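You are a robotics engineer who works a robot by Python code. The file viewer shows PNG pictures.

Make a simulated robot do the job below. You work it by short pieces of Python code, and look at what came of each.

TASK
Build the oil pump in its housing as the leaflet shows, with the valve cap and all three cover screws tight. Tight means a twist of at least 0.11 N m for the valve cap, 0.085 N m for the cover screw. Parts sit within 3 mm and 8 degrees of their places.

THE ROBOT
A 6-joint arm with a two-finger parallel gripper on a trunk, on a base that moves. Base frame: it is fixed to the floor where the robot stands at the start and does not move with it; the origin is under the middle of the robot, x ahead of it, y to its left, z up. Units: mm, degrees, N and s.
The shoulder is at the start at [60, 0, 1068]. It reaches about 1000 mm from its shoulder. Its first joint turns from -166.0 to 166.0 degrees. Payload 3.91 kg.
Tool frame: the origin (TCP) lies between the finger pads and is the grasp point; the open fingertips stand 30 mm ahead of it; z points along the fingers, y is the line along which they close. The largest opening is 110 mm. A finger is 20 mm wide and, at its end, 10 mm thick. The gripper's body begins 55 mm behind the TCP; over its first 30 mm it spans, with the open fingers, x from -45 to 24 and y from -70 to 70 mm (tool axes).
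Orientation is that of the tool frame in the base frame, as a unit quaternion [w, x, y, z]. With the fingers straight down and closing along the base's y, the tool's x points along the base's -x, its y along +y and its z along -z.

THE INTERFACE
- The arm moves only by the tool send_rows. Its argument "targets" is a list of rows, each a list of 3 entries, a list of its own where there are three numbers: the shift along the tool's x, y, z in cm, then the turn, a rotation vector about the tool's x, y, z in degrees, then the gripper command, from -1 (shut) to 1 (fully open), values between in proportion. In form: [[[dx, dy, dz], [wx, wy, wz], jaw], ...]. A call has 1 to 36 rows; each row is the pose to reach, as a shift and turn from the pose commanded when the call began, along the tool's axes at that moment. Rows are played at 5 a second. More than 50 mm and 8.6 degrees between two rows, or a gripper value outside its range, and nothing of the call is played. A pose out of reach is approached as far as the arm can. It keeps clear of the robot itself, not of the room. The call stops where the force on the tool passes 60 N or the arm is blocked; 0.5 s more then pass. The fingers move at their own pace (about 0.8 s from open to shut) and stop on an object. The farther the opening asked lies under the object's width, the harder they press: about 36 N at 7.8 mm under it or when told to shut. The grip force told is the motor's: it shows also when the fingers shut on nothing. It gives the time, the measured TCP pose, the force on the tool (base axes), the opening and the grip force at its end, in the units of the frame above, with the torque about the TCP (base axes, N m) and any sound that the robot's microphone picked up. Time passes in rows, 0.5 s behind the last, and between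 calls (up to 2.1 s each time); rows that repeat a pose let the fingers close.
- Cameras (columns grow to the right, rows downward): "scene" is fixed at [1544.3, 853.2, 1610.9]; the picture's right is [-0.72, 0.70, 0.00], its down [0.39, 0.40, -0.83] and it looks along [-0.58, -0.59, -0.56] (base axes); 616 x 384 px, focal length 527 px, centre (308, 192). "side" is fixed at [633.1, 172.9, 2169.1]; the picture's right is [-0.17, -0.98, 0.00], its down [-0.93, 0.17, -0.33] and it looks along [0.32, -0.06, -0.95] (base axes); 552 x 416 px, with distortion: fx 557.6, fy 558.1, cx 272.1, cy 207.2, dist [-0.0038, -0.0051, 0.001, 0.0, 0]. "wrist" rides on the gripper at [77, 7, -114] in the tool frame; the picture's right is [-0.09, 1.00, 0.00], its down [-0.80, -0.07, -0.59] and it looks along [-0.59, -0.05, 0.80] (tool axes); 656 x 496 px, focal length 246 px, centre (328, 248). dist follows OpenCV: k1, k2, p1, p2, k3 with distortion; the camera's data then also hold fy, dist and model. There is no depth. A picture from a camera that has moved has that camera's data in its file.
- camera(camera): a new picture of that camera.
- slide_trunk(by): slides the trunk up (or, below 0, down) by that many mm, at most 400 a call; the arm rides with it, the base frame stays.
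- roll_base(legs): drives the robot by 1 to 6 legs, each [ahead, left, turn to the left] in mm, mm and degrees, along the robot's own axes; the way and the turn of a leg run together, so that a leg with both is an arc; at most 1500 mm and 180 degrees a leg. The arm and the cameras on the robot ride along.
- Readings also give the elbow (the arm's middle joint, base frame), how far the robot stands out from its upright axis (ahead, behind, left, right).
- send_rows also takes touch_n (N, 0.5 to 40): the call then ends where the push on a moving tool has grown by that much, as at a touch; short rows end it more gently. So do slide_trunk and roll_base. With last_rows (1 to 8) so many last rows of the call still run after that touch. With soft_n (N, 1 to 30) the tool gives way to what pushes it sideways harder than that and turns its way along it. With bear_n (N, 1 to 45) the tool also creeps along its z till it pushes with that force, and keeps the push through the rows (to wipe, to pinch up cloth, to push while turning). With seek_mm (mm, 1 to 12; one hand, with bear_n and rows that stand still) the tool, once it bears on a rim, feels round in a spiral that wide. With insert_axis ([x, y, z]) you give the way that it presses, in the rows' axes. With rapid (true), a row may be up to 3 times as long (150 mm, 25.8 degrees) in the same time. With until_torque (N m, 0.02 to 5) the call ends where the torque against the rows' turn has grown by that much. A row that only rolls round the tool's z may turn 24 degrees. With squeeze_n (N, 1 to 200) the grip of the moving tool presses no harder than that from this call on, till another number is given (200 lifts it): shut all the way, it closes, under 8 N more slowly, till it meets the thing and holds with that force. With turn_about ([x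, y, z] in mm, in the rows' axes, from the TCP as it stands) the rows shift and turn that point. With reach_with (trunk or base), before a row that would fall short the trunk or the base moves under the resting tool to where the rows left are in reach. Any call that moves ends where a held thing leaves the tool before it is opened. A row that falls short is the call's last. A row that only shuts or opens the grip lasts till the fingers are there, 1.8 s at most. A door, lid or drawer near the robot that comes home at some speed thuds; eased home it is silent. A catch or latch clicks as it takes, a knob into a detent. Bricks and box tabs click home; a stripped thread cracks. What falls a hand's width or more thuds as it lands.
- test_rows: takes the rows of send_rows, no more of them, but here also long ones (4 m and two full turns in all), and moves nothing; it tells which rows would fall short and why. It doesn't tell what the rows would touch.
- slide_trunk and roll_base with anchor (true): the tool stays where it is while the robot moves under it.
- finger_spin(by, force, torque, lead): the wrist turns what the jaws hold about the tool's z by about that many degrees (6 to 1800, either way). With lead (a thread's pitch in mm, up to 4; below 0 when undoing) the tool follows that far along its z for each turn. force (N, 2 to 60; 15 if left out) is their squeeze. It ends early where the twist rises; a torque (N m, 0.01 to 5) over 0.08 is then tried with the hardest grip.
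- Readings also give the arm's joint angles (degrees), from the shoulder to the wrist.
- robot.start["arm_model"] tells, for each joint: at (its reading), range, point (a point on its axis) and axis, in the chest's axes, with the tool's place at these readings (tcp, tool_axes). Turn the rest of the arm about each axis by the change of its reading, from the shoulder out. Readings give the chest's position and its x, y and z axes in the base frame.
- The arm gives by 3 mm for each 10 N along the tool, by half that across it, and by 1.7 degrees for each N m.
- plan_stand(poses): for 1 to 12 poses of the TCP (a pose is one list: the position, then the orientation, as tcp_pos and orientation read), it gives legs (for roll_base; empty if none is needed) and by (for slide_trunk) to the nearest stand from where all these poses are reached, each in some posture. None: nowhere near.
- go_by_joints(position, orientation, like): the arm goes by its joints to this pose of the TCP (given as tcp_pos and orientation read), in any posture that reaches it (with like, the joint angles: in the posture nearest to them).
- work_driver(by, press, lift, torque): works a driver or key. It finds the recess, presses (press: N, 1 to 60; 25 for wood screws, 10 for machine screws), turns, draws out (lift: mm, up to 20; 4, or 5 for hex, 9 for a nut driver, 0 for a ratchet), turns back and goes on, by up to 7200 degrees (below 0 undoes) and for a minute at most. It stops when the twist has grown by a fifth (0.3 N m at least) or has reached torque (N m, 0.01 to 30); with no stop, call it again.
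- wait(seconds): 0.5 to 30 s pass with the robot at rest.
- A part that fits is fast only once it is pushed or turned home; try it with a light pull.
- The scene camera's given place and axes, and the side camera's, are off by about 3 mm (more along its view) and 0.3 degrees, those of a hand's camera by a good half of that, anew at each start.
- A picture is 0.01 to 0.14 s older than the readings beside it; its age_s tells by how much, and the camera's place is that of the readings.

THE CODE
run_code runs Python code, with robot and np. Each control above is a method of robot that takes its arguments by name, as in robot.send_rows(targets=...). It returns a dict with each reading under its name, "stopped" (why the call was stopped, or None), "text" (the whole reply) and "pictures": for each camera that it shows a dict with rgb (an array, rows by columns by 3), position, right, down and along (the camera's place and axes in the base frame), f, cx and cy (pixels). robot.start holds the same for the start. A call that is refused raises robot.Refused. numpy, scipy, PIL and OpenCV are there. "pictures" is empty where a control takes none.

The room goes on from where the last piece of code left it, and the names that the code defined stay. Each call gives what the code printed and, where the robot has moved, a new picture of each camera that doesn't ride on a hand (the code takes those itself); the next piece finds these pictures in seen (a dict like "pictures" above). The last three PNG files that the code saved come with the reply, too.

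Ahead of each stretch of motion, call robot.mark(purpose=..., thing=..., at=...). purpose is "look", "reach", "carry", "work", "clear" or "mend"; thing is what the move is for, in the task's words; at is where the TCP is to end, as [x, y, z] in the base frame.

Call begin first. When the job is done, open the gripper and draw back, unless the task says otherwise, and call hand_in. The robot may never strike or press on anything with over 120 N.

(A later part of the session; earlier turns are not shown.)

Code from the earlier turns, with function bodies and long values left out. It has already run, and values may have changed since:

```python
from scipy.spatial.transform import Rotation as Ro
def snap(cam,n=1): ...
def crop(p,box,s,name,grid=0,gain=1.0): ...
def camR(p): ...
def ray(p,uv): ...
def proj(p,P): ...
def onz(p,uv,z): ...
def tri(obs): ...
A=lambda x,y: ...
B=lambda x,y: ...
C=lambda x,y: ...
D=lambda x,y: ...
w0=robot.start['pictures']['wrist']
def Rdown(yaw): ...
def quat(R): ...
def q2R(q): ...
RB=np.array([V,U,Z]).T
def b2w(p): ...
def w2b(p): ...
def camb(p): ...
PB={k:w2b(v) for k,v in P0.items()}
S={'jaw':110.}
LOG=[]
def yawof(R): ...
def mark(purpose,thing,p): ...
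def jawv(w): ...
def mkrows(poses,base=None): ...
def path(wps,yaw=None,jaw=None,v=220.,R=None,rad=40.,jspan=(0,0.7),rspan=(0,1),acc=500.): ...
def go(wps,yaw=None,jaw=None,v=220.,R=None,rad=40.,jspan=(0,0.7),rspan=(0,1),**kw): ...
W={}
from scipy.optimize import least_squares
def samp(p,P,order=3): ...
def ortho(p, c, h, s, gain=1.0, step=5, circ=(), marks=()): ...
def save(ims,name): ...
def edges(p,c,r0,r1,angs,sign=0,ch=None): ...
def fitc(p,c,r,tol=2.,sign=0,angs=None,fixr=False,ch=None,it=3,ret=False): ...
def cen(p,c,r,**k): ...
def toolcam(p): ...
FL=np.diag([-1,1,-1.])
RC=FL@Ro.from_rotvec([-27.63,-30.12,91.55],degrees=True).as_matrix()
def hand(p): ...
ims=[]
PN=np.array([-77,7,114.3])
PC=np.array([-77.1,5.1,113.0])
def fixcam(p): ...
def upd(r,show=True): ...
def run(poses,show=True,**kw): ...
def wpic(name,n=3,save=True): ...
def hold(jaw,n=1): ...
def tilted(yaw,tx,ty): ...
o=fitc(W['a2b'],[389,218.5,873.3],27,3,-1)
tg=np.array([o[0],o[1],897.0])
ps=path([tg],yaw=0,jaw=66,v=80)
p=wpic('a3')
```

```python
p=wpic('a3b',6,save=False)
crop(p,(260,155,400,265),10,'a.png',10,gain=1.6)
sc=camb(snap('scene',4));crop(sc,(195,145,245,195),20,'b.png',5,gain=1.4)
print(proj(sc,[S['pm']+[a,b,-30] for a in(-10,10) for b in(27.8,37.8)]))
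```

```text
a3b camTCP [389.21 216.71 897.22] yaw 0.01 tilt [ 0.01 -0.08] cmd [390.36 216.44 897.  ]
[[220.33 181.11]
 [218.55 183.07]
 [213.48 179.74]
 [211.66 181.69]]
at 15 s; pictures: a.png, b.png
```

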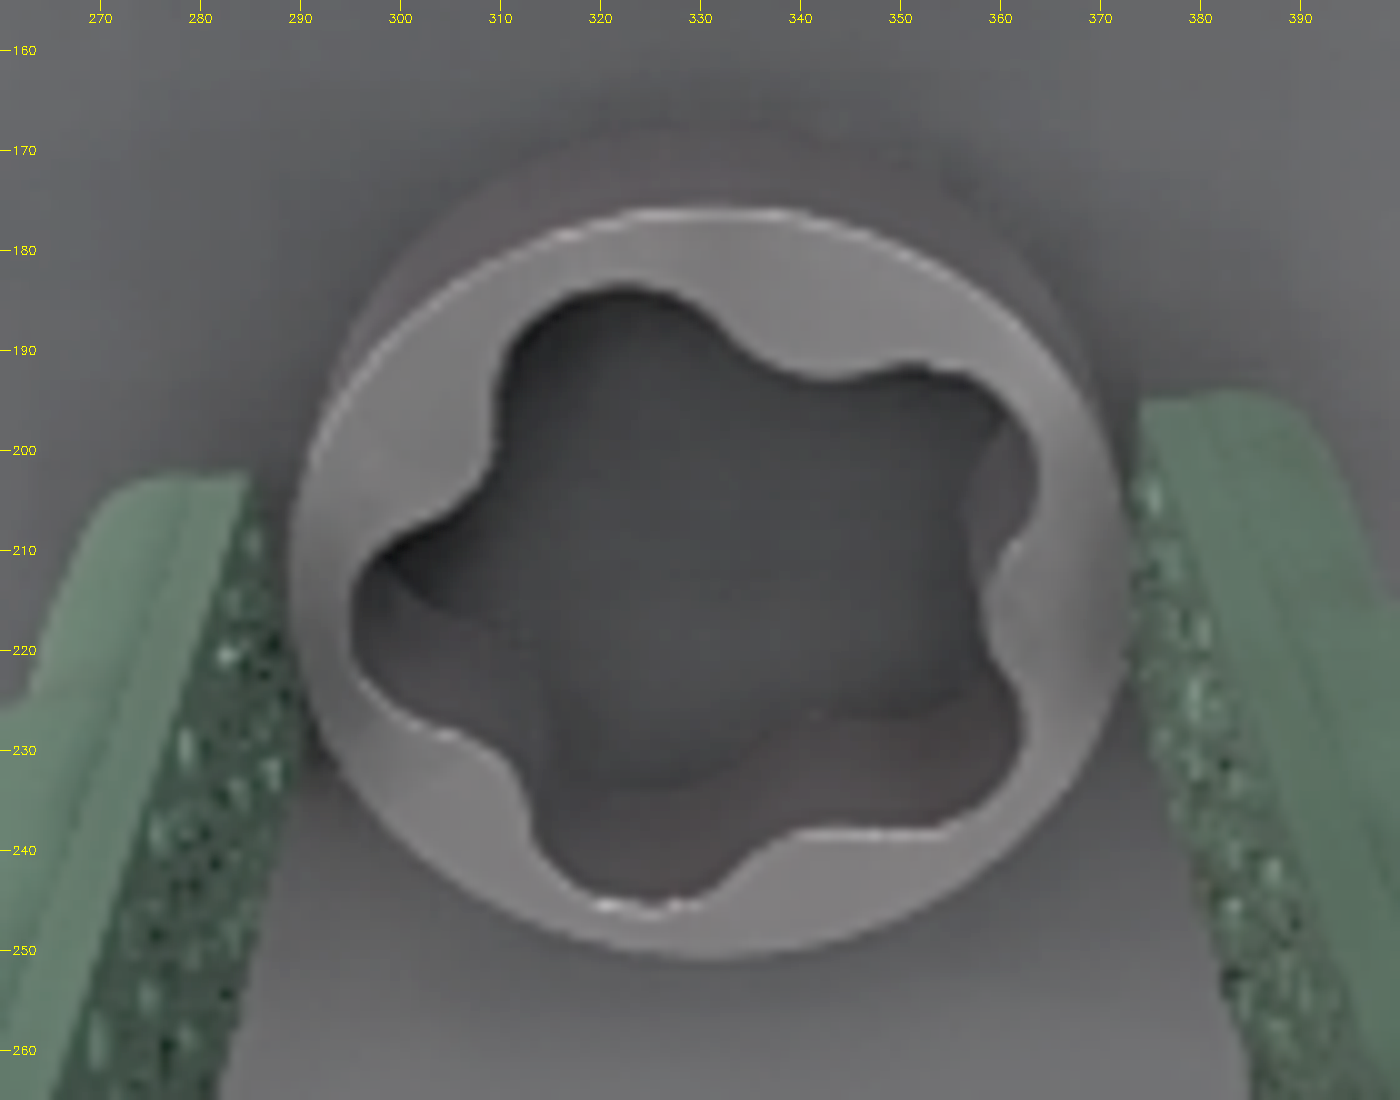

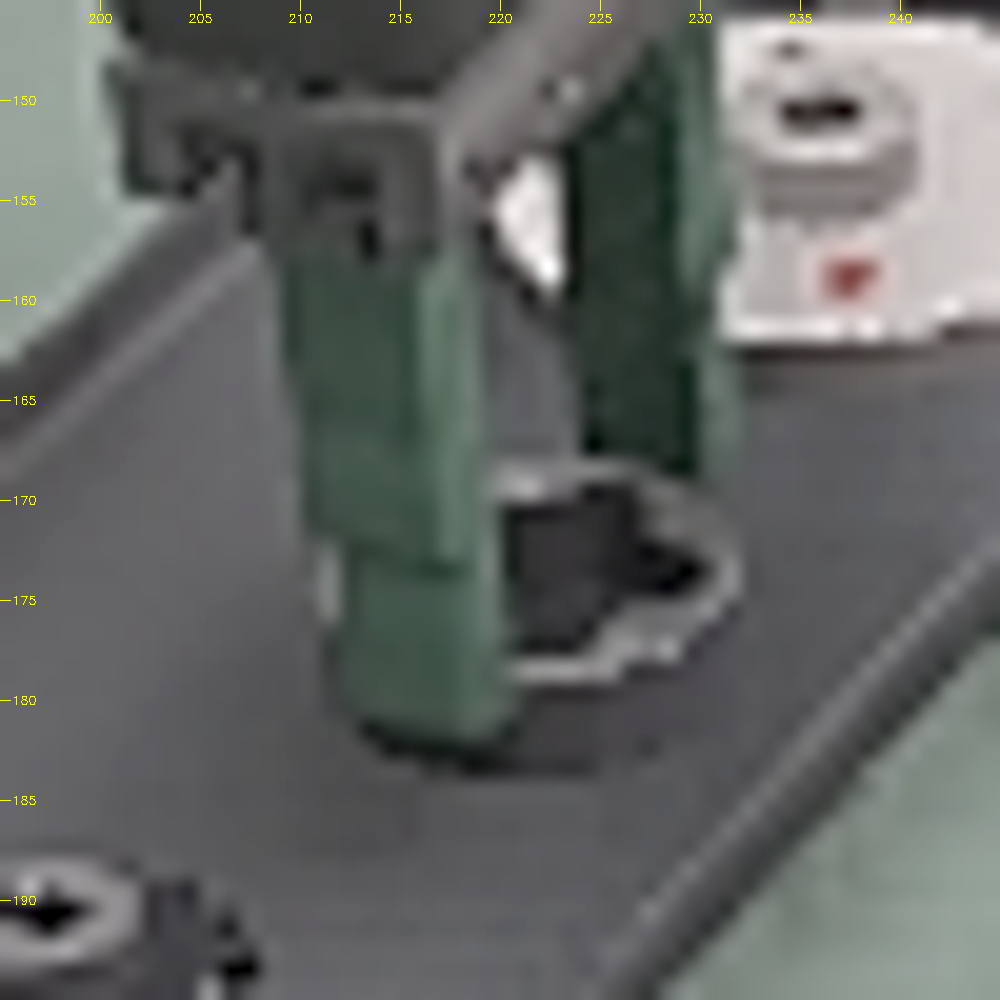

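```python
upd(robot.wait(seconds=0.5))
p=wpic('a3c',save=False)
print(fitc(hand(p),[0,0,-23.7],27,3,-1))
E=lambda x,y:(x/2.5,y/2.5)
obs={'red':[E(446,654),E(536,509),E(498,549)],'cover':[E(407,691),E(470,572),E(422,622)],'c5':[E(376,624),E(420,449),E(362,484)],'c4':[E(340,659),E(355,521),E(293,562)],'c3':[E(379,710),E(418,617),E(371,664)],'sprk':[E(795,670),E(1118,537),E(1160,582)]}
for k,v in obs.items():
    print(k,PB[k],tri([(W[n],uv) for n,uv in zip(('a1','a2','a3'),v)]),tri([(W[n],uv) for n,uv in zip(('a2','a3'),v[1:])])[0])
print(PB['b2'],tri([(W['a1'],E(375,443)),(W['a2'],E(439,6))]))
```

```text
t 15.1 p [389.99 218.08 897.9 ] yaw -0.06 tilt [ 0.06 -0.1 ] F [-0.63  0.31  0.1 ] T [-0.03 -0.03  0.  ] w 55.6 gf 21.7 J [13.1, 63.6, 0.0, 51.8, -0.1, 64.5, -13.1] stopped None
   > mean force: [0.52, -0.08, 0.09]
a3c camTCP [389.2  216.72 897.21] yaw 0.01 tilt [ 0.   -0.07] cmd [390.36 216.44 897.  ]
[-0.58  0.36 26.71  0.08]
red [385.18 129.56 869.55] (array([389.87, 125.35, 861.16]), array([0.18, 0.18, 0.34])) [390.19 124.82 860.37]
cover [399.47 107.55 881.16] (array([404.55, 102.4 , 872.17]), array([0.3 , 0.15, 0.45])) [402.22 105.23 876.  ]
c5 [363.43 102.53 869.69] (array([367.97,  97.96, 860.8 ]), array([0.32, 0.09, 0.4 ])) [366.8  100.29 864.12]
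c4 [384.12  70.99 868.49] (array([388.88,  66.13, 860.68]), array([0.58, 0.14, 0.55])) [387.69  68.19 863.23]
c3 [421.98  73.09 868.51] (array([428.  ,  66.9 , 859.63]), array([0.13, 0.23, 0.33])) [427.43  67.58 860.45]
sprk [409.53 310.72 872.83] (array([414.79, 309.08, 864.54]), array([0.34, 0.56, 0.22])) [419.64 313.14 857.37]
[274.01 150.49 869.43] (array([277.39, 145.93, 859.3 ]), array([0.04, 0.04]))
at 15 s; pictures: scene, side
```

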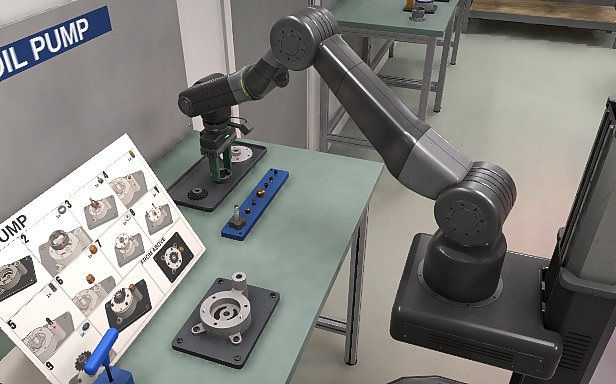

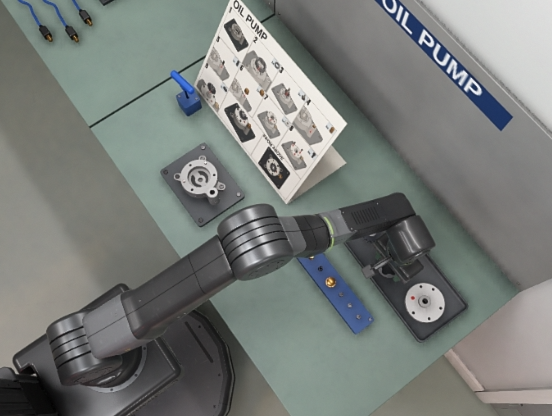

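```python
tg=S['p']+[1.8,0,-5.2]
mark('mend','outer rotor',tg)
run(hold(61,2)+[((tg+S['p'])/2,S['R'],61),(tg,S['R'],61),(tg,S['R'],0)],squeeze_n=25)
p=wpic('a4',save=False)
crop(p,(260,155,400,265),10,'a.png',10,gain=1.6)
for z in(-22,-24,-26):print(z,fitc(hand(p),[0,0,z],27.5,3,-1))
```

```text
t 17.7 p [391.34 217.86 891.8 ] yaw -0.06 tilt [-0.16  0.04] F [-0.27  0.58 -0.5 ] T [-0.04 -0.   -0.02] w 55.4 gf 21.4 J [13.0, 64.4, 0.0, 50.9, -0.1, 64.8, -13.1] stopped None
a4 camTCP [390.65 217.13 892.25] yaw 0.03 tilt [-0.26  0.05] cmd [392.16 216.44 891.8 ]
-22 [-0.56  0.12 27.35  0.12]
-24 [ 0.58  0.05 27.76  0.11]
-26 [ 1.71 -0.02 28.16  0.12]
at 18 s; pictures: scene, side, a.png
```

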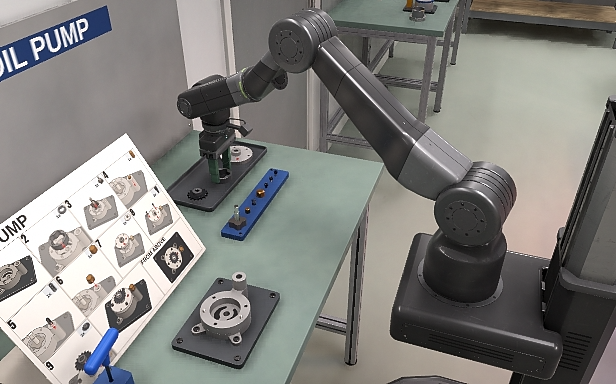

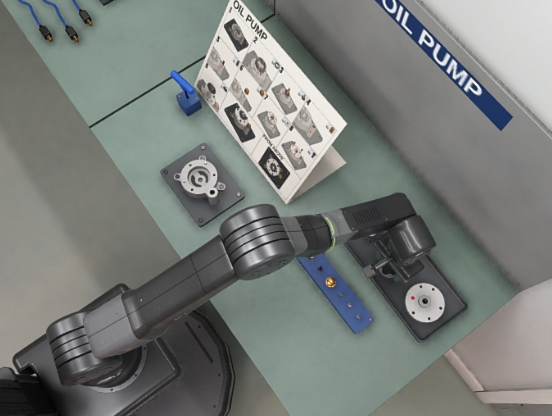

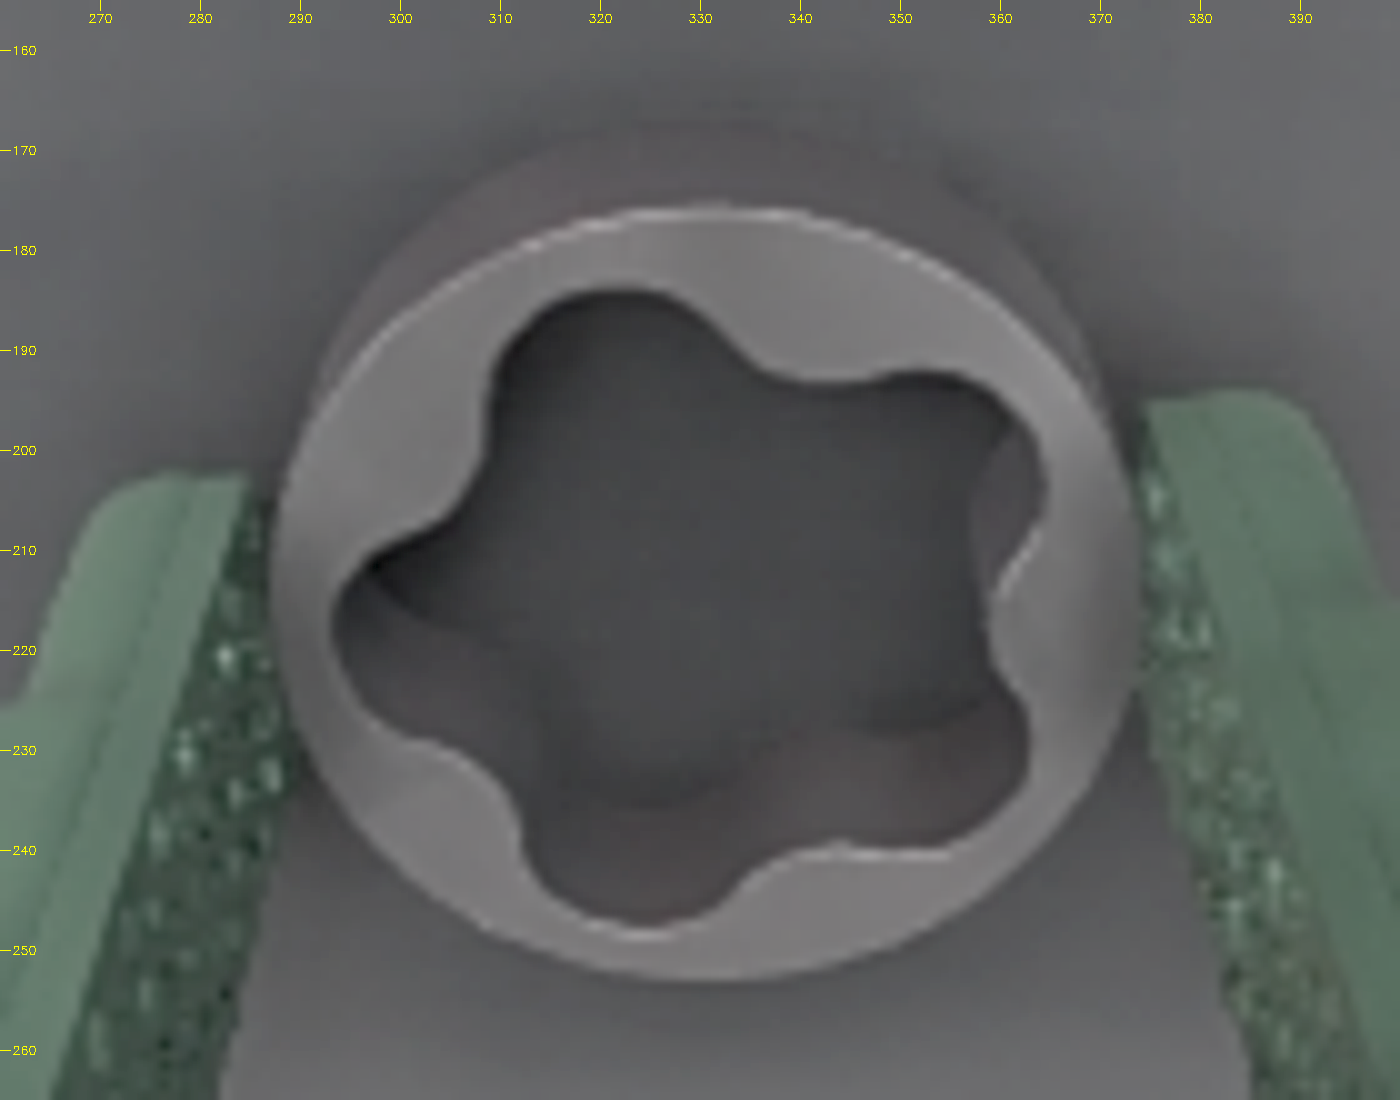

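```python
mark('carry','outer rotor',[150,668,921])
go([S['p']+[0,0,85],[290,380,985],[185,648,980]],yaw=0,rad=55)
p=wpic('b1')
print(fitc(hand(p),[0,0,-24],27.5,3,0))
save([ortho(p,[150,660,889.5],75,8,1,10)],'a.png')
```

```text
t 21.9 p [183.9  647.89 978.5 ] yaw -0.06 tilt [-0.32  0.07] F [ 0.58  0.05 -1.5 ] T [0.   0.01 0.06] w 55.4 gf 21.8 J [-34.2, 37.0, 0.0, 89.9, 0.1, 53.3, 34.0] stopped None
b1 camTCP [184.76 648.66 980.01] yaw 0.02 tilt [-0.15 -0.09] cmd [185. 648. 980.]
[ 0.48  0.02 27.66  0.23]
at 22 s; pictures: scene, side, w.png, a.png
```

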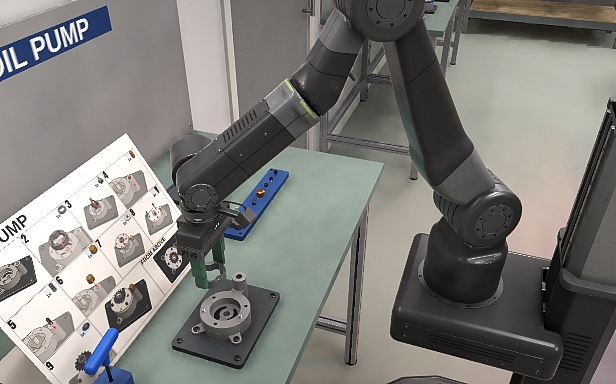

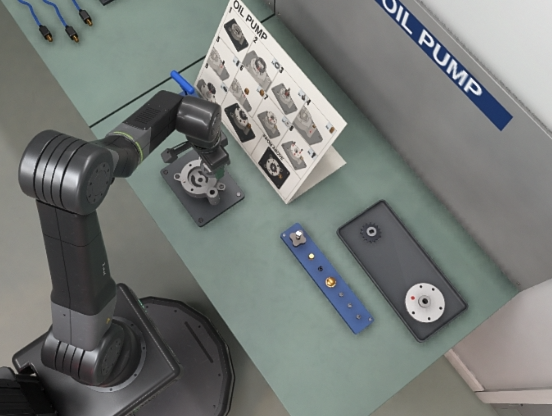

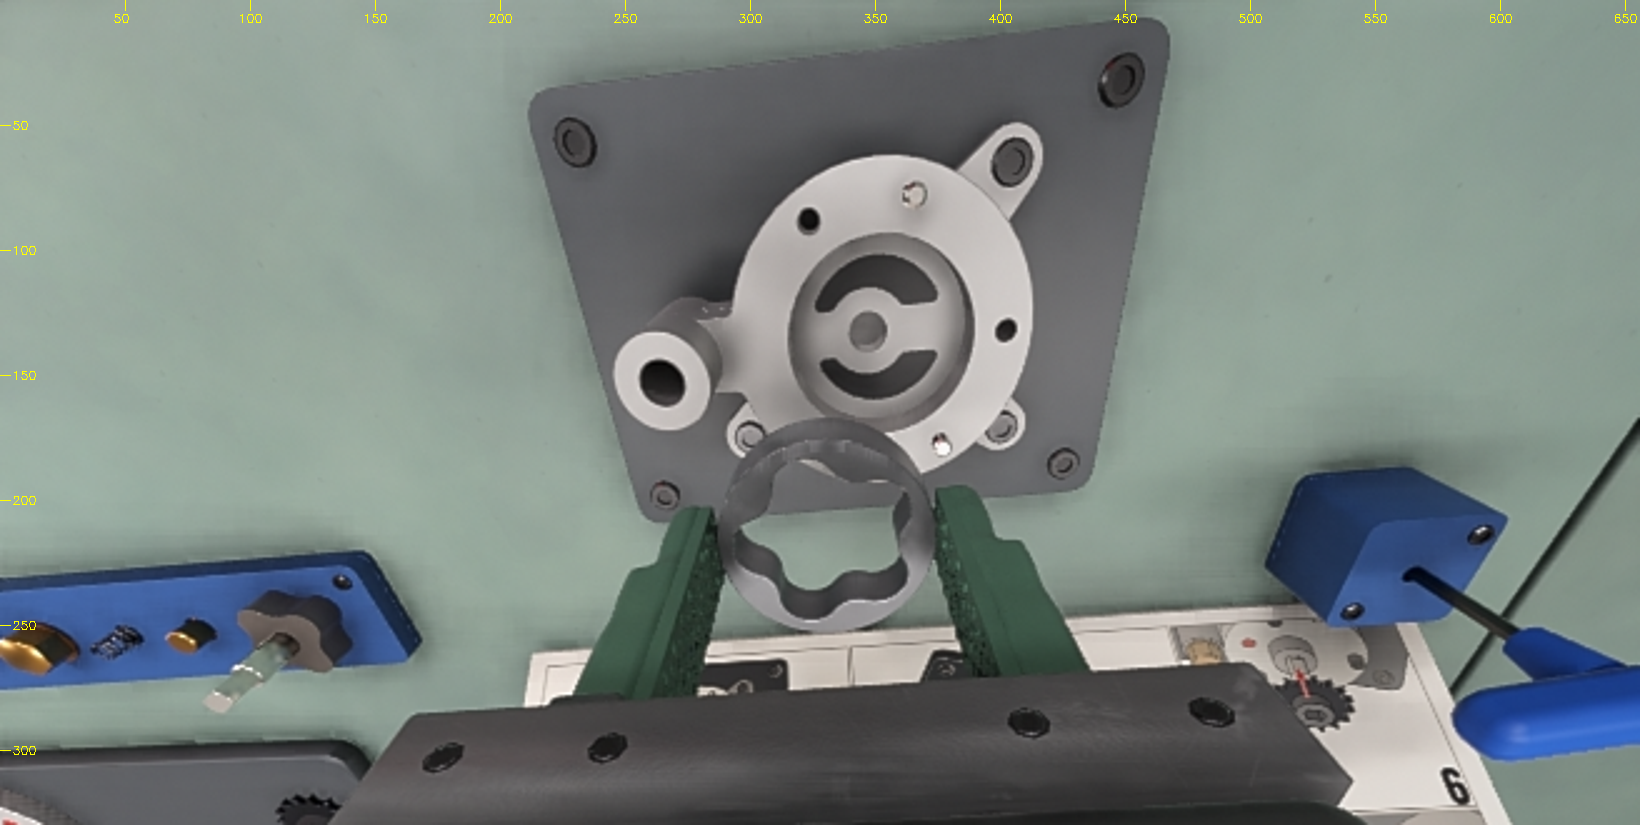

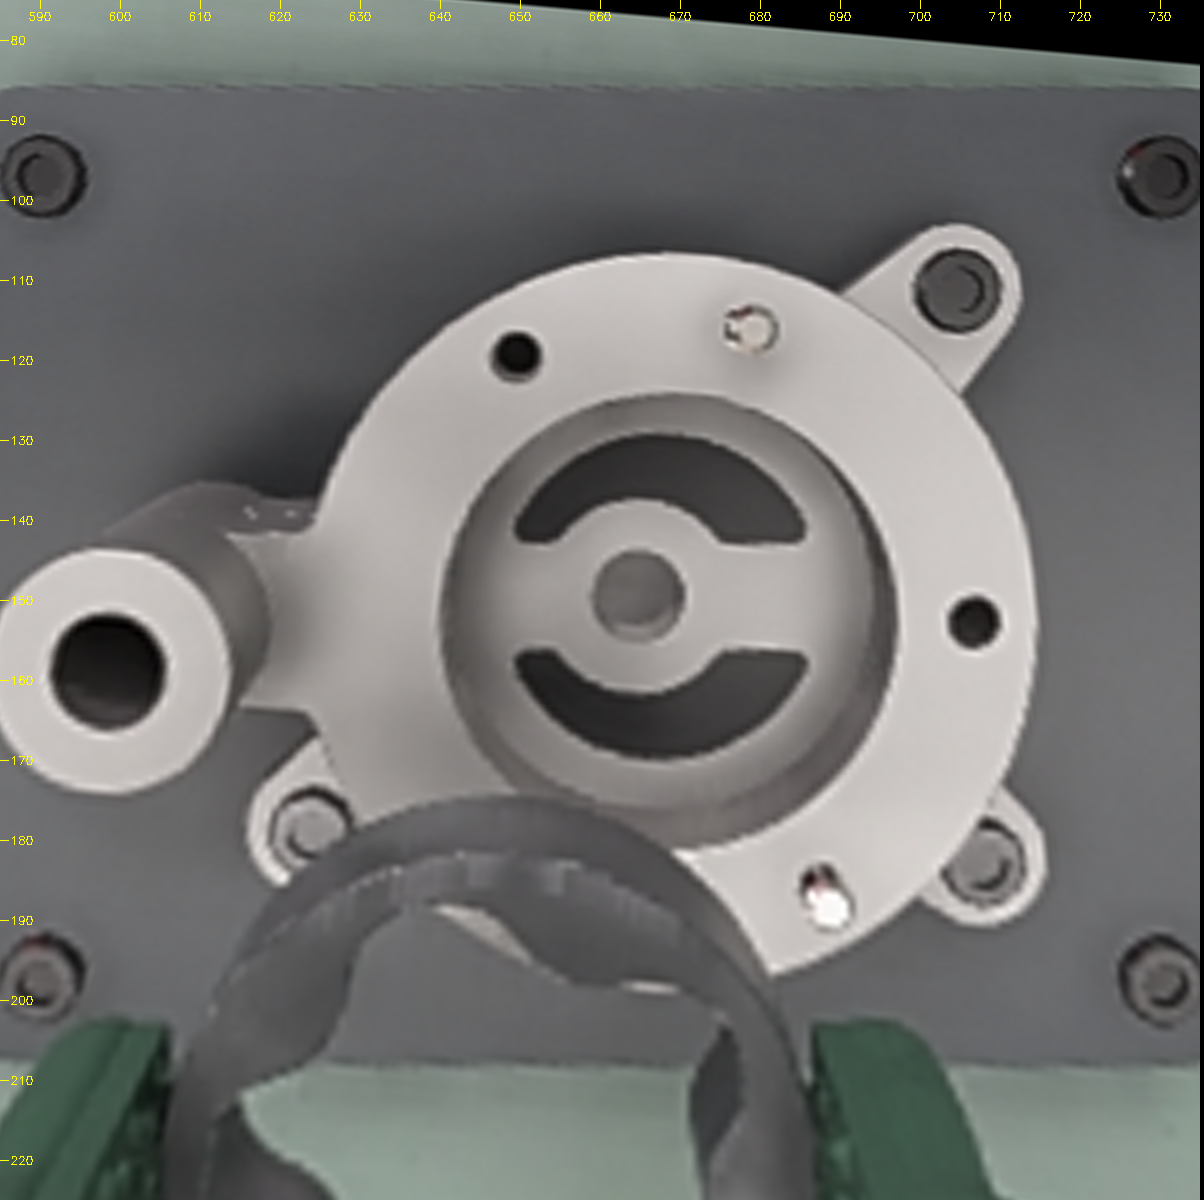

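```python
p=W['b1'];zh=889.5
# angle 0 = +x (down in the picture), 90 = +y
oo=fitc(p,[152.5,668.5,zh],46,2,-1,np.r_[20:250:3]);print('outer',oo)
op=fitc(p,[152.5,668.5,zh],28.5,2,1,np.r_[10:310:3]);print('pocket',op)
for nm,c in(('h2',[152.6,706.6]),('h3',[119.4,649.6])):
    o=fitc(p,c+[zh],3,1.5,1);d=o[:2]-op[:2];print(nm,o,d,np.hypot(*d),np.degrees(np.arctan2(d[1],d[0])))
for dz in(12,13,14,15):
    c=onz(p,(347.3,132),zh-dz);o=fitc(p,c,6,1.5,1);print('bore',dz,o[:2]-op[:2],o[2],'ports',fitc(p,[*op[:2],zh-dz],21.7,1.5,1,np.r_[-50:50:3,130:230:3])-np.r_[op[:2],0,0])
for dz in(23,24,25,26):
    c=onz(p,(264.6,153),zh+dz);o=fitc(p,c,6.3,1.5,1);o2=fitc(p,c,13.5,1.5,-1);print('valve',dz,o[:2]-op[:2],o[2],o2[:2]-op[:2],o2[2])
for dz in(4,5,6):
    for q in([116.1,679.1],[188.3,688.6]):
        d=onz(p,proj(p,q+[zh]),zh+dz)[:2]-op[:2];print('pin',dz,d,np.hypot(*d),np.degrees(np.arctan2(d[1],d[0])))
print('b1',PB['b1'],tri([(W['a1'],E(1072,268)),(p,E(342,581))]))
print('piston',PB['piston'],tri([(W['a1'],E(845,354)),(p,E(183,638))]))
print('shaft',PB['shaft'],tri([(W['a1'],E(1025,374)),(p,E(217,702))]))
# cover
q=W['a3'];zc=863
oc=fitc(q,[402,103,zc],46,4,-1,np.r_[100:350:3]);print('cover',oc)
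for nm,uv in(('c5',E(362,484)),('c4',E(293,562)),('c3',E(371,664)),('c2',E(522,691)),('c1',E(569,641)),('red',E(498,549))):
    o=fitc(q,onz(q,uv,zc),3,1.5,1);d=o[:2]-oc[:2];print(nm,o,np.hypot(*d),np.degrees(np.arctan2(d[1],d[0])))
```

```text
outer [152.82 668.49  46.08   0.05]
pocket [152.71 668.59  28.63   0.05]
h2 [152.84 706.79   3.24   0.05] [ 0.13 38.2 ] 38.20190877955978 89.79965397209871
h3 [119.76 649.54   3.2    0.1 ] [-32.95 -19.05] 38.056316660529994 -149.96679527212044
bore 12 [-0.63 -3.15] 6.174033996238388 ports [-0.62 -0.2  21.58  0.05]
bore 13 [-0.42 -3.1 ] 6.203715372987579 ports [-0.42 -0.13 21.68  0.05]
bore 14 [-0.22 -3.05] 6.232865335305122 ports [-0.22 -0.06 21.78  0.05]
bore 15 [-0.01 -2.99] 6.261264056947918 ports [-0.01  0.   21.88  0.05]
valve 23 [  0.53 -63.82] 6.460919826639001 [  0.45 -63.82] 13.525053220167278
valve 24 [  0.28 -63.55] 6.424424784998815 [  0.2  -63.55] 13.450578255256609
valve 25 [  0.03 -63.28] 6.390995904189046 [ -0.05 -63.28] 13.375805244054009
valve 26 [ -0.23 -63.  ] 6.352820195155313 [ -0.3  -63.01] 13.301063457203663
pin 4 [-36.76  10.01] 38.09980998309628 164.7702356857587
pin 4 [34.04 19.32] 39.13859163382769 29.574974706515693
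pin 5 [-36.8    9.88] 38.10618744680778 164.96539425641845
pin 5 [33.64 19.15] 38.711439696645904 29.644078872001646
pin 6 [-36.84   9.76] 38.113006864639196 165.1604852518667
pin 6 [33.25 18.98] 38.28434532820816 29.714724973418658
b1 [233.54 429.46 869.5 ] (array([237.23, 428.01, 861.91]), array([0.09, 0.09]))
piston [253.5  348.01 878.17] (array([256.6 , 345.55, 869.84]), array([0.49, 0.49]))
shaft [253.83 401.68 922.05] (array([257.14, 399.64, 915.61]), array([0.17, 0.17]))
cover [404.92 101.59  45.64   0.09]
c5 [367.21  99.53   3.3    0.05] 37.75863508908612 -176.88465225881686
c4 [387.78  68.03   3.21   0.05] 37.67948320462282 -117.05543091923134
c3 [425.48  70.02   3.18   0.05] 37.66993165648725 -56.9184634375125
c2 [440.79 113.32   3.09   0.1 ] 37.74819100444799 18.10688907138125
c1 [422.   135.19   3.23   0.05] 37.69847774877596 63.048455814016236
red [388.83 126.32   4.35   0.07] 29.510246130213048 123.03612034561371
at 22 s; pictures: none, as the robot has not moved
```

```python
HC=np.array([152.6,668.5,890.0])
def pol(r,a): return np.array([r*np.cos(np.radians(a)),r*np.sin(np.radians(a)),0])
HM={'outer':(HC,45.93,-1,np.r_[-70:250:3]),'pocket':(HC,28.53,1,np.r_[0:360:4]),
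'h1':(HC+pol(38,330),3.2,1,np.r_[0:360:15]),'h2':(HC+pol(38,90),3.2,1,np.r_[0:360:15]),'h3':(HC+pol(38,210),3.2,1,np.r_[0:360:15]),
'vin':(HC+[0,-63.05,25],6.37,1,np.r_[0:360:10]),'vout':(HC+[0,-63.05,25],13.33,-1,np.r_[0:360:8])}
def pnp(p,keys,M=None,tols=(2.5,1.2,.7,.6),rot=True,verbose=True):
    M=M or HM;q=dict(p);R0=camR(p);P0_=p['position'].copy();x=np.zeros(6)
    def mk(x):
        q=dict(p);R=Ro.from_rotvec(x[3:],degrees=True).as_matrix()@R0;q['position']=P0_+x[:3];q['right'],q['down'],q['along']=R.T;return q
    for tol in tols:
        q=mk(x);D_=[];Cc=[];Rr=[];K=[]
        for k in keys:
            c,r_,sg,an=M[k];E_,g=edges(q,c,r_-tol,r_+tol,an,sg)
            ok=(g>0.5)&(abs(np.hypot(*(E_-c[:2]).T)-r_)<tol-.11)
            P=np.c_[E_,np.full(len(E_),c[2])][ok];D_.append((P-q['position'])@camR(q));Cc+= [c]*ok.sum();Rr+=[r_]*ok.sum();K+=[k]*ok.sum()
        D_=np.vstack(D_);Cc=np.array(Cc);Rr=np.array(Rr);K=np.array(K)
        def res(x):
            q=mk(x);d=D_@camR(q).T;P=q['position']+d*((Cc[:,2]-q['position'][2])/d[:,2])[:,None]
            return np.hypot(*(P-Cc)[:,:2].T)-Rr
        for it in range(6):
            e=res(x);w=1/np.sqrt(1+(e/(tol/2 if it<2 else .12))**2)
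            x=least_squares(lambda x:np.r_[res(x)*w/.2,x[:3]/2,x[3:]/(0.1 if rot else 1e-3)],x).x
    q=mk(x);e=res(x);q['H']=Ro.from_rotvec(x[3:],degrees=True).as_matrix()@p['H'];q['T']=q['position']-q['H']@PC
    if verbose: print('pnp d',x,'TCP',q['T'],'tip',q['T']+q['H']@[0,0,-30],'yaw %.2f'%yawof(q['H']@FL),'tilt',np.degrees(-q['H'][:2,2]),{k:(int((abs(e[K==k])<.2).sum()),round(float(np.median(e[K==k])),2)) for k in keys if (K==k).any()})
    return q
q=pnp(W['b1'],list(HM));S['p']=q['T'].copy()
tg=HC+[-1.0,0,44]
go([tg+[3,-2,20],tg],yaw=0,v=120,rad=15)
p=wpic('b2',save=False);q=pnp(p,['outer','h1','h2','h3','vin','vout'])
crop(p,(200,120,440,280),6,'a.png',10)
for z in(-24,-25):print(z,fitc(hand(p),[0,0,z],27.8,1.5,1,np.r_[-60:60:3]))
for z in(-38,-39,-40):print(z,fitc(hand(p),[1,0,z],28,1.5,1,np.r_[120:240:3]),fitc(hand(p),[1,0,z],28,1.5,1,np.r_[120:240:3],fixr=True))
```

```text
pnp d [ 0.08  0.11 -0.11 -0.04  0.03  0.04] TCP [184.79 648.74 979.87] tip [184.7  648.67 949.87] yaw 0.06 tilt [-0.18 -0.13] {'outer': (75, -0.04), 'pocket': (77, 0.02), 'h1': (5, 0.08), 'h2': (24, 0.04), 'h3': (24, 0.01), 'vin': (36, -0.02), 'vout': (45, -0.0)}
t 23.1 p [148.79 667.58 935.  ] yaw -0.06 tilt [-0.35 -0.08] F [ 0.18 -0.54 -1.  ] T [-0.04 -0.    0.01] w 55.4 gf 21.9 J [-38.6, 39.8, 0.0, 95.2, 0.2, 45.2, 38.5] stopped None
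b2 camTCP [149.25 668.62 934.14] yaw 0.07 tilt [-0.29 -0.19] cmd [151.6 668.5 934. ]
pnp d [ 1.12 -0.02  0.84 -0.    0.01  0.03] TCP [150.34 668.63 934.96] tip [150.19 668.53 904.96] yaw 0.10 tilt [-0.3  -0.19] {'outer': (82, -0.01), 'h1': (5, 0.19), 'h3': (23, 0.02), 'vin': (36, -0.01), 'vout': (34, 0.03)}
-24 [ 0.76  0.1  27.83  0.1 ]
-25 [ 1.32  0.06 28.04  0.1 ]
-38 [-0.72  0.19 27.72  0.03] [-0.39  0.18 28.    0.05]
-39 [-0.23  0.15 27.89  0.04] [-0.1   0.16 28.    0.05]
-40 [ 0.26  0.12 28.06  0.05] [ 0.2   0.13 28.    0.05]
at 23 s; pictures: scene, side, a.png
```

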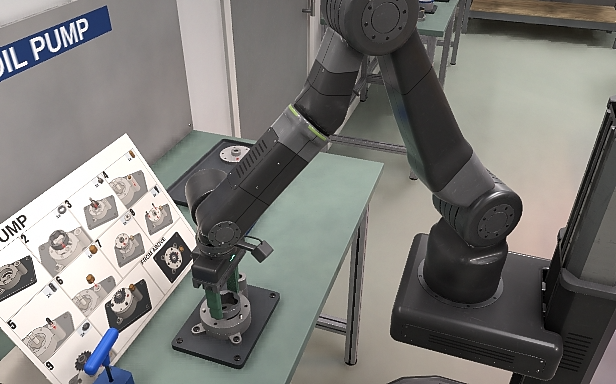

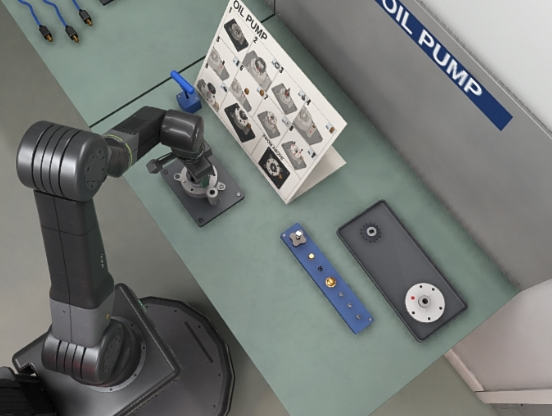

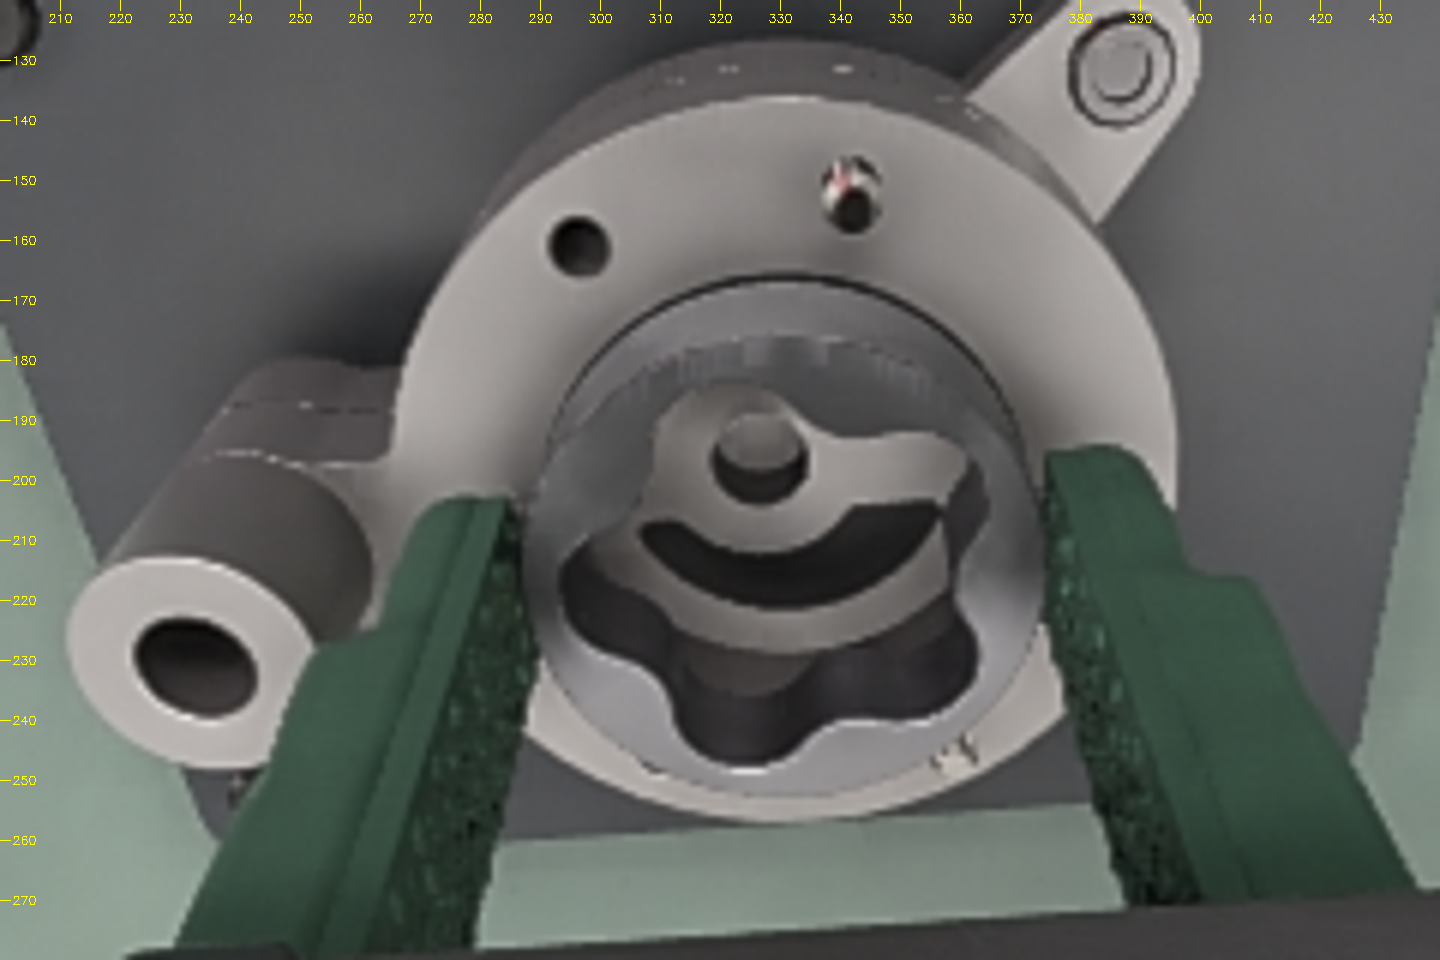

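```python
def step(d,n=2,jaw=None,dyaw=0,**kw):
    d=np.array(d,float);j=S['jaw'] if jaw is None else jaw
    return run([(S['p']+d*(i+1)/n,Ro.from_euler('z',dyaw*(i+1)/n,degrees=True).as_matrix()@S['R'],j) for i in range(n)],**kw)
step([2.1,-.15,-4])
p=wpic('b3',save=False);q=pnp(p,['outer','h3','vin','vout'])
crop(p,(200,120,440,280),6,'a.png',10)
```

```text
t 23.9 p [152.72 667.42 929.9 ] yaw -0.06 tilt [-0.19 -0.12] F [-0.76 -0.41 -1.4 ] T [-0.01 -0.04  0.05] w 55.4 gf 21.3 J [-38.4, 40.4, 0.0, 95.0, 0.2, 44.8, 38.2] stopped None
b3 camTCP [151.73 666.22 930.36] yaw 0.05 tilt [-0.19 -0.08] cmd [153.7  668.35 930.  ]
pnp d [ 1.3   1.91  0.76 -0.02  0.05  0.04] TCP [152.93 668.14 931.05] tip [152.8  668.08 901.05] yaw 0.09 tilt [-0.24 -0.11] {'outer': (83, -0.0), 'h3': (24, 0.02), 'vin': (36, 0.0), 'vout': (37, 0.02)}
at 24 s; pictures: scene, side, a.png
```

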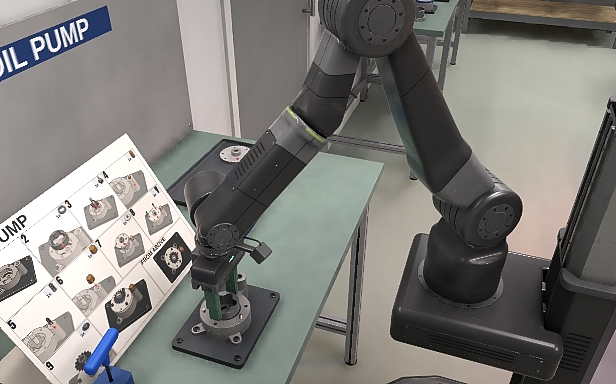

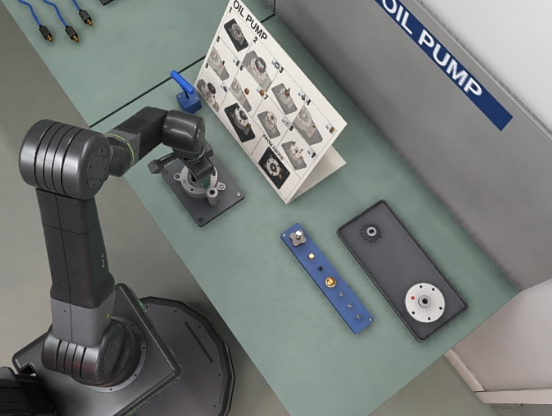

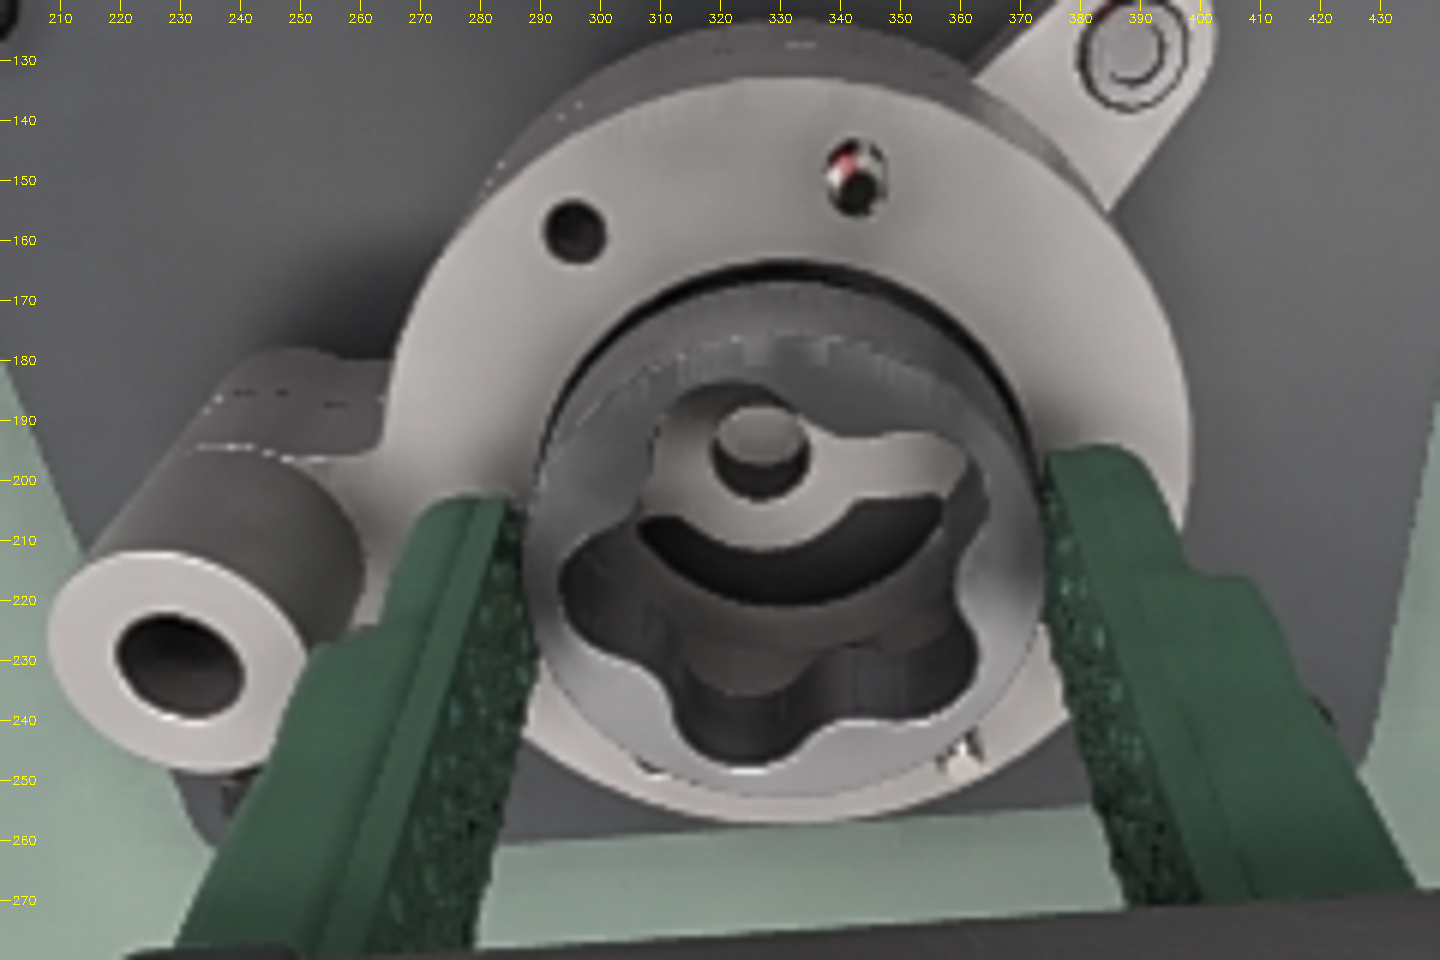

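```python
S['p']=q['T'].copy()
b=S['p']+[-.55,.3,0]
run([(b+[0,0,-d],S['R'],0) for d in(.7,2,4,7,9.5)],touch_n=6)
p=wpic('b4',save=False);q=pnp(p,['outer','h3','vin','vout'])
crop(p,(200,120,440,280),6,'a.png',10)
```

```text
t 25.2 p [151.51 669.02 928.2 ] yaw -0.06 tilt [-0.32  0.07] F [-1.08  1.65 -1.  ] T [ 0.02  0.06 -0.03] w 55.4 gf 22.2 J [-38.4, 40.5, 0.0, 95.1, 0.3, 44.6, 38.2] stopped stopped in row 4: the force on the tool changed by as much as was asked; the commanded pose now lies on the row's line, as far along as the tool got
   > stopped in row 4: the force on the tool changed by as much as was asked; the commanded pose now lies on the row's line, as far along as the tool got
   (resynced)
b4 camTCP [151.32 667.75 928.1 ] yaw 0.03 tilt [-0.3  -0.02] cmd [151.51 669.02 928.2 ]
pnp d [ 0.88  0.77  1.6  -0.04  0.04  0.05] TCP [152.14 668.5  929.66] tip [151.96 668.47 899.66] yaw 0.08 tilt [-0.34 -0.06] {'outer': (79, -0.0), 'h3': (24, 0.03), 'vin': (36, -0.04), 'vout': (35, 0.05)}
at 25 s; pictures: scene, side, a.png
```

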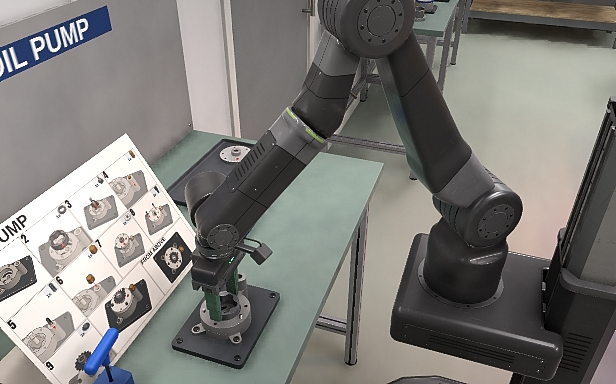

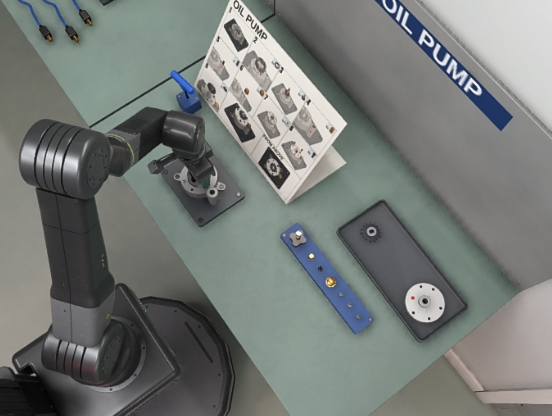

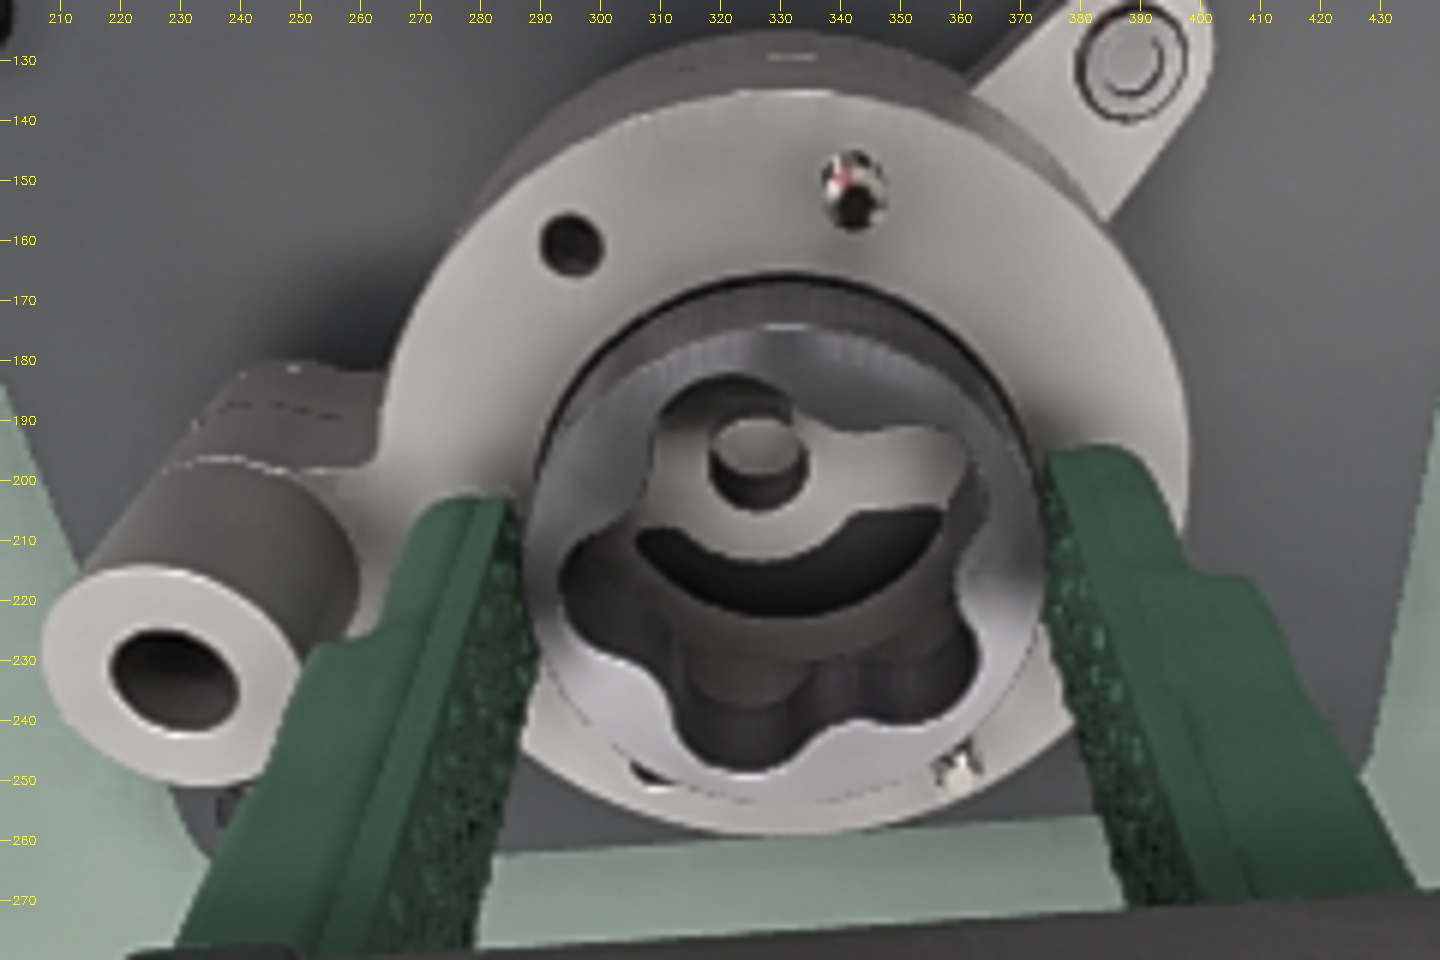

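```python
q3=pnp(W['b3'],['outer','h3','vin','vout'])
save([ortho(q3,HC+[-5,0,0],33,13,1.5),ortho(q,HC+[-5,0,0],33,13,1.5)],'a.png')
for qq in(q3,q):
    print(fitc(qq,HC,28.5,1,1,np.r_[120:240:3])-np.r_[HC[:2],0,0], fitc(qq,HC+[1,0,0],28,1.5,-1,np.r_[120:240:3])-np.r_[HC[:2],0,0])
def fit3d(p,c,r,specs):
    uv=np.vstack([fitc(p,c,r,1.6,sg,an,ret=True)[1] for sg,an in specs]);D_=np.array([ray(p,u)[1] for u in uv]);o=p['position']
    def res(x):
        n=np.array([x[3],x[4],1]);P=o+D_*(((x[:3]-o)@n)/(D_@n))[:,None];return np.r_[np.linalg.norm(P-x[:3],axis=1)-r,x[4]*100]
    s=least_squares(res,np.r_[c,0,0],loss='cauchy',f_scale=.15);return s.x[:3],np.degrees(s.x[3:]),np.median(abs(s.fun))
print(fit3d(hand(W['a4']),[.6,0,-24],27.9,[(-1,np.r_[0:360:3])]))
for k in('b3','b4'):print(fit3d(hand(W[k]),[.6,0,-24],27.9,[(1,np.r_[-60:60:3]),(-1,np.r_[70:290:3])]))
```

```text
pnp d [ 1.3   1.91  0.76 -0.02  0.05  0.04] TCP [152.93 668.14 931.05] tip [152.8  668.08 901.05] yaw 0.09 tilt [-0.24 -0.11] {'outer': (83, -0.0), 'h3': (24, 0.02), 'vin': (36, 0.0), 'vout': (37, 0.02)}
[-0.06  0.07 28.42  0.05] [ 1.95 -0.39 28.3   0.05]
[ 0.1   0.06 28.58  0.05] [ 0.23  0.08 27.56  0.05]
(array([  1.14,  -0.05, -25.12]), array([-0.68, -0.65]), np.float64(0.050501040525757546))
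(array([  1.29,  -0.15, -25.46]), array([-1.74, -0.94]), np.float64(0.10542755111510971))
(array([  1.45,  -0.08, -25.66]), array([-5.13, -0.02]), np.float64(0.08514977840060745))
at 25 s; pictures: a.png
```

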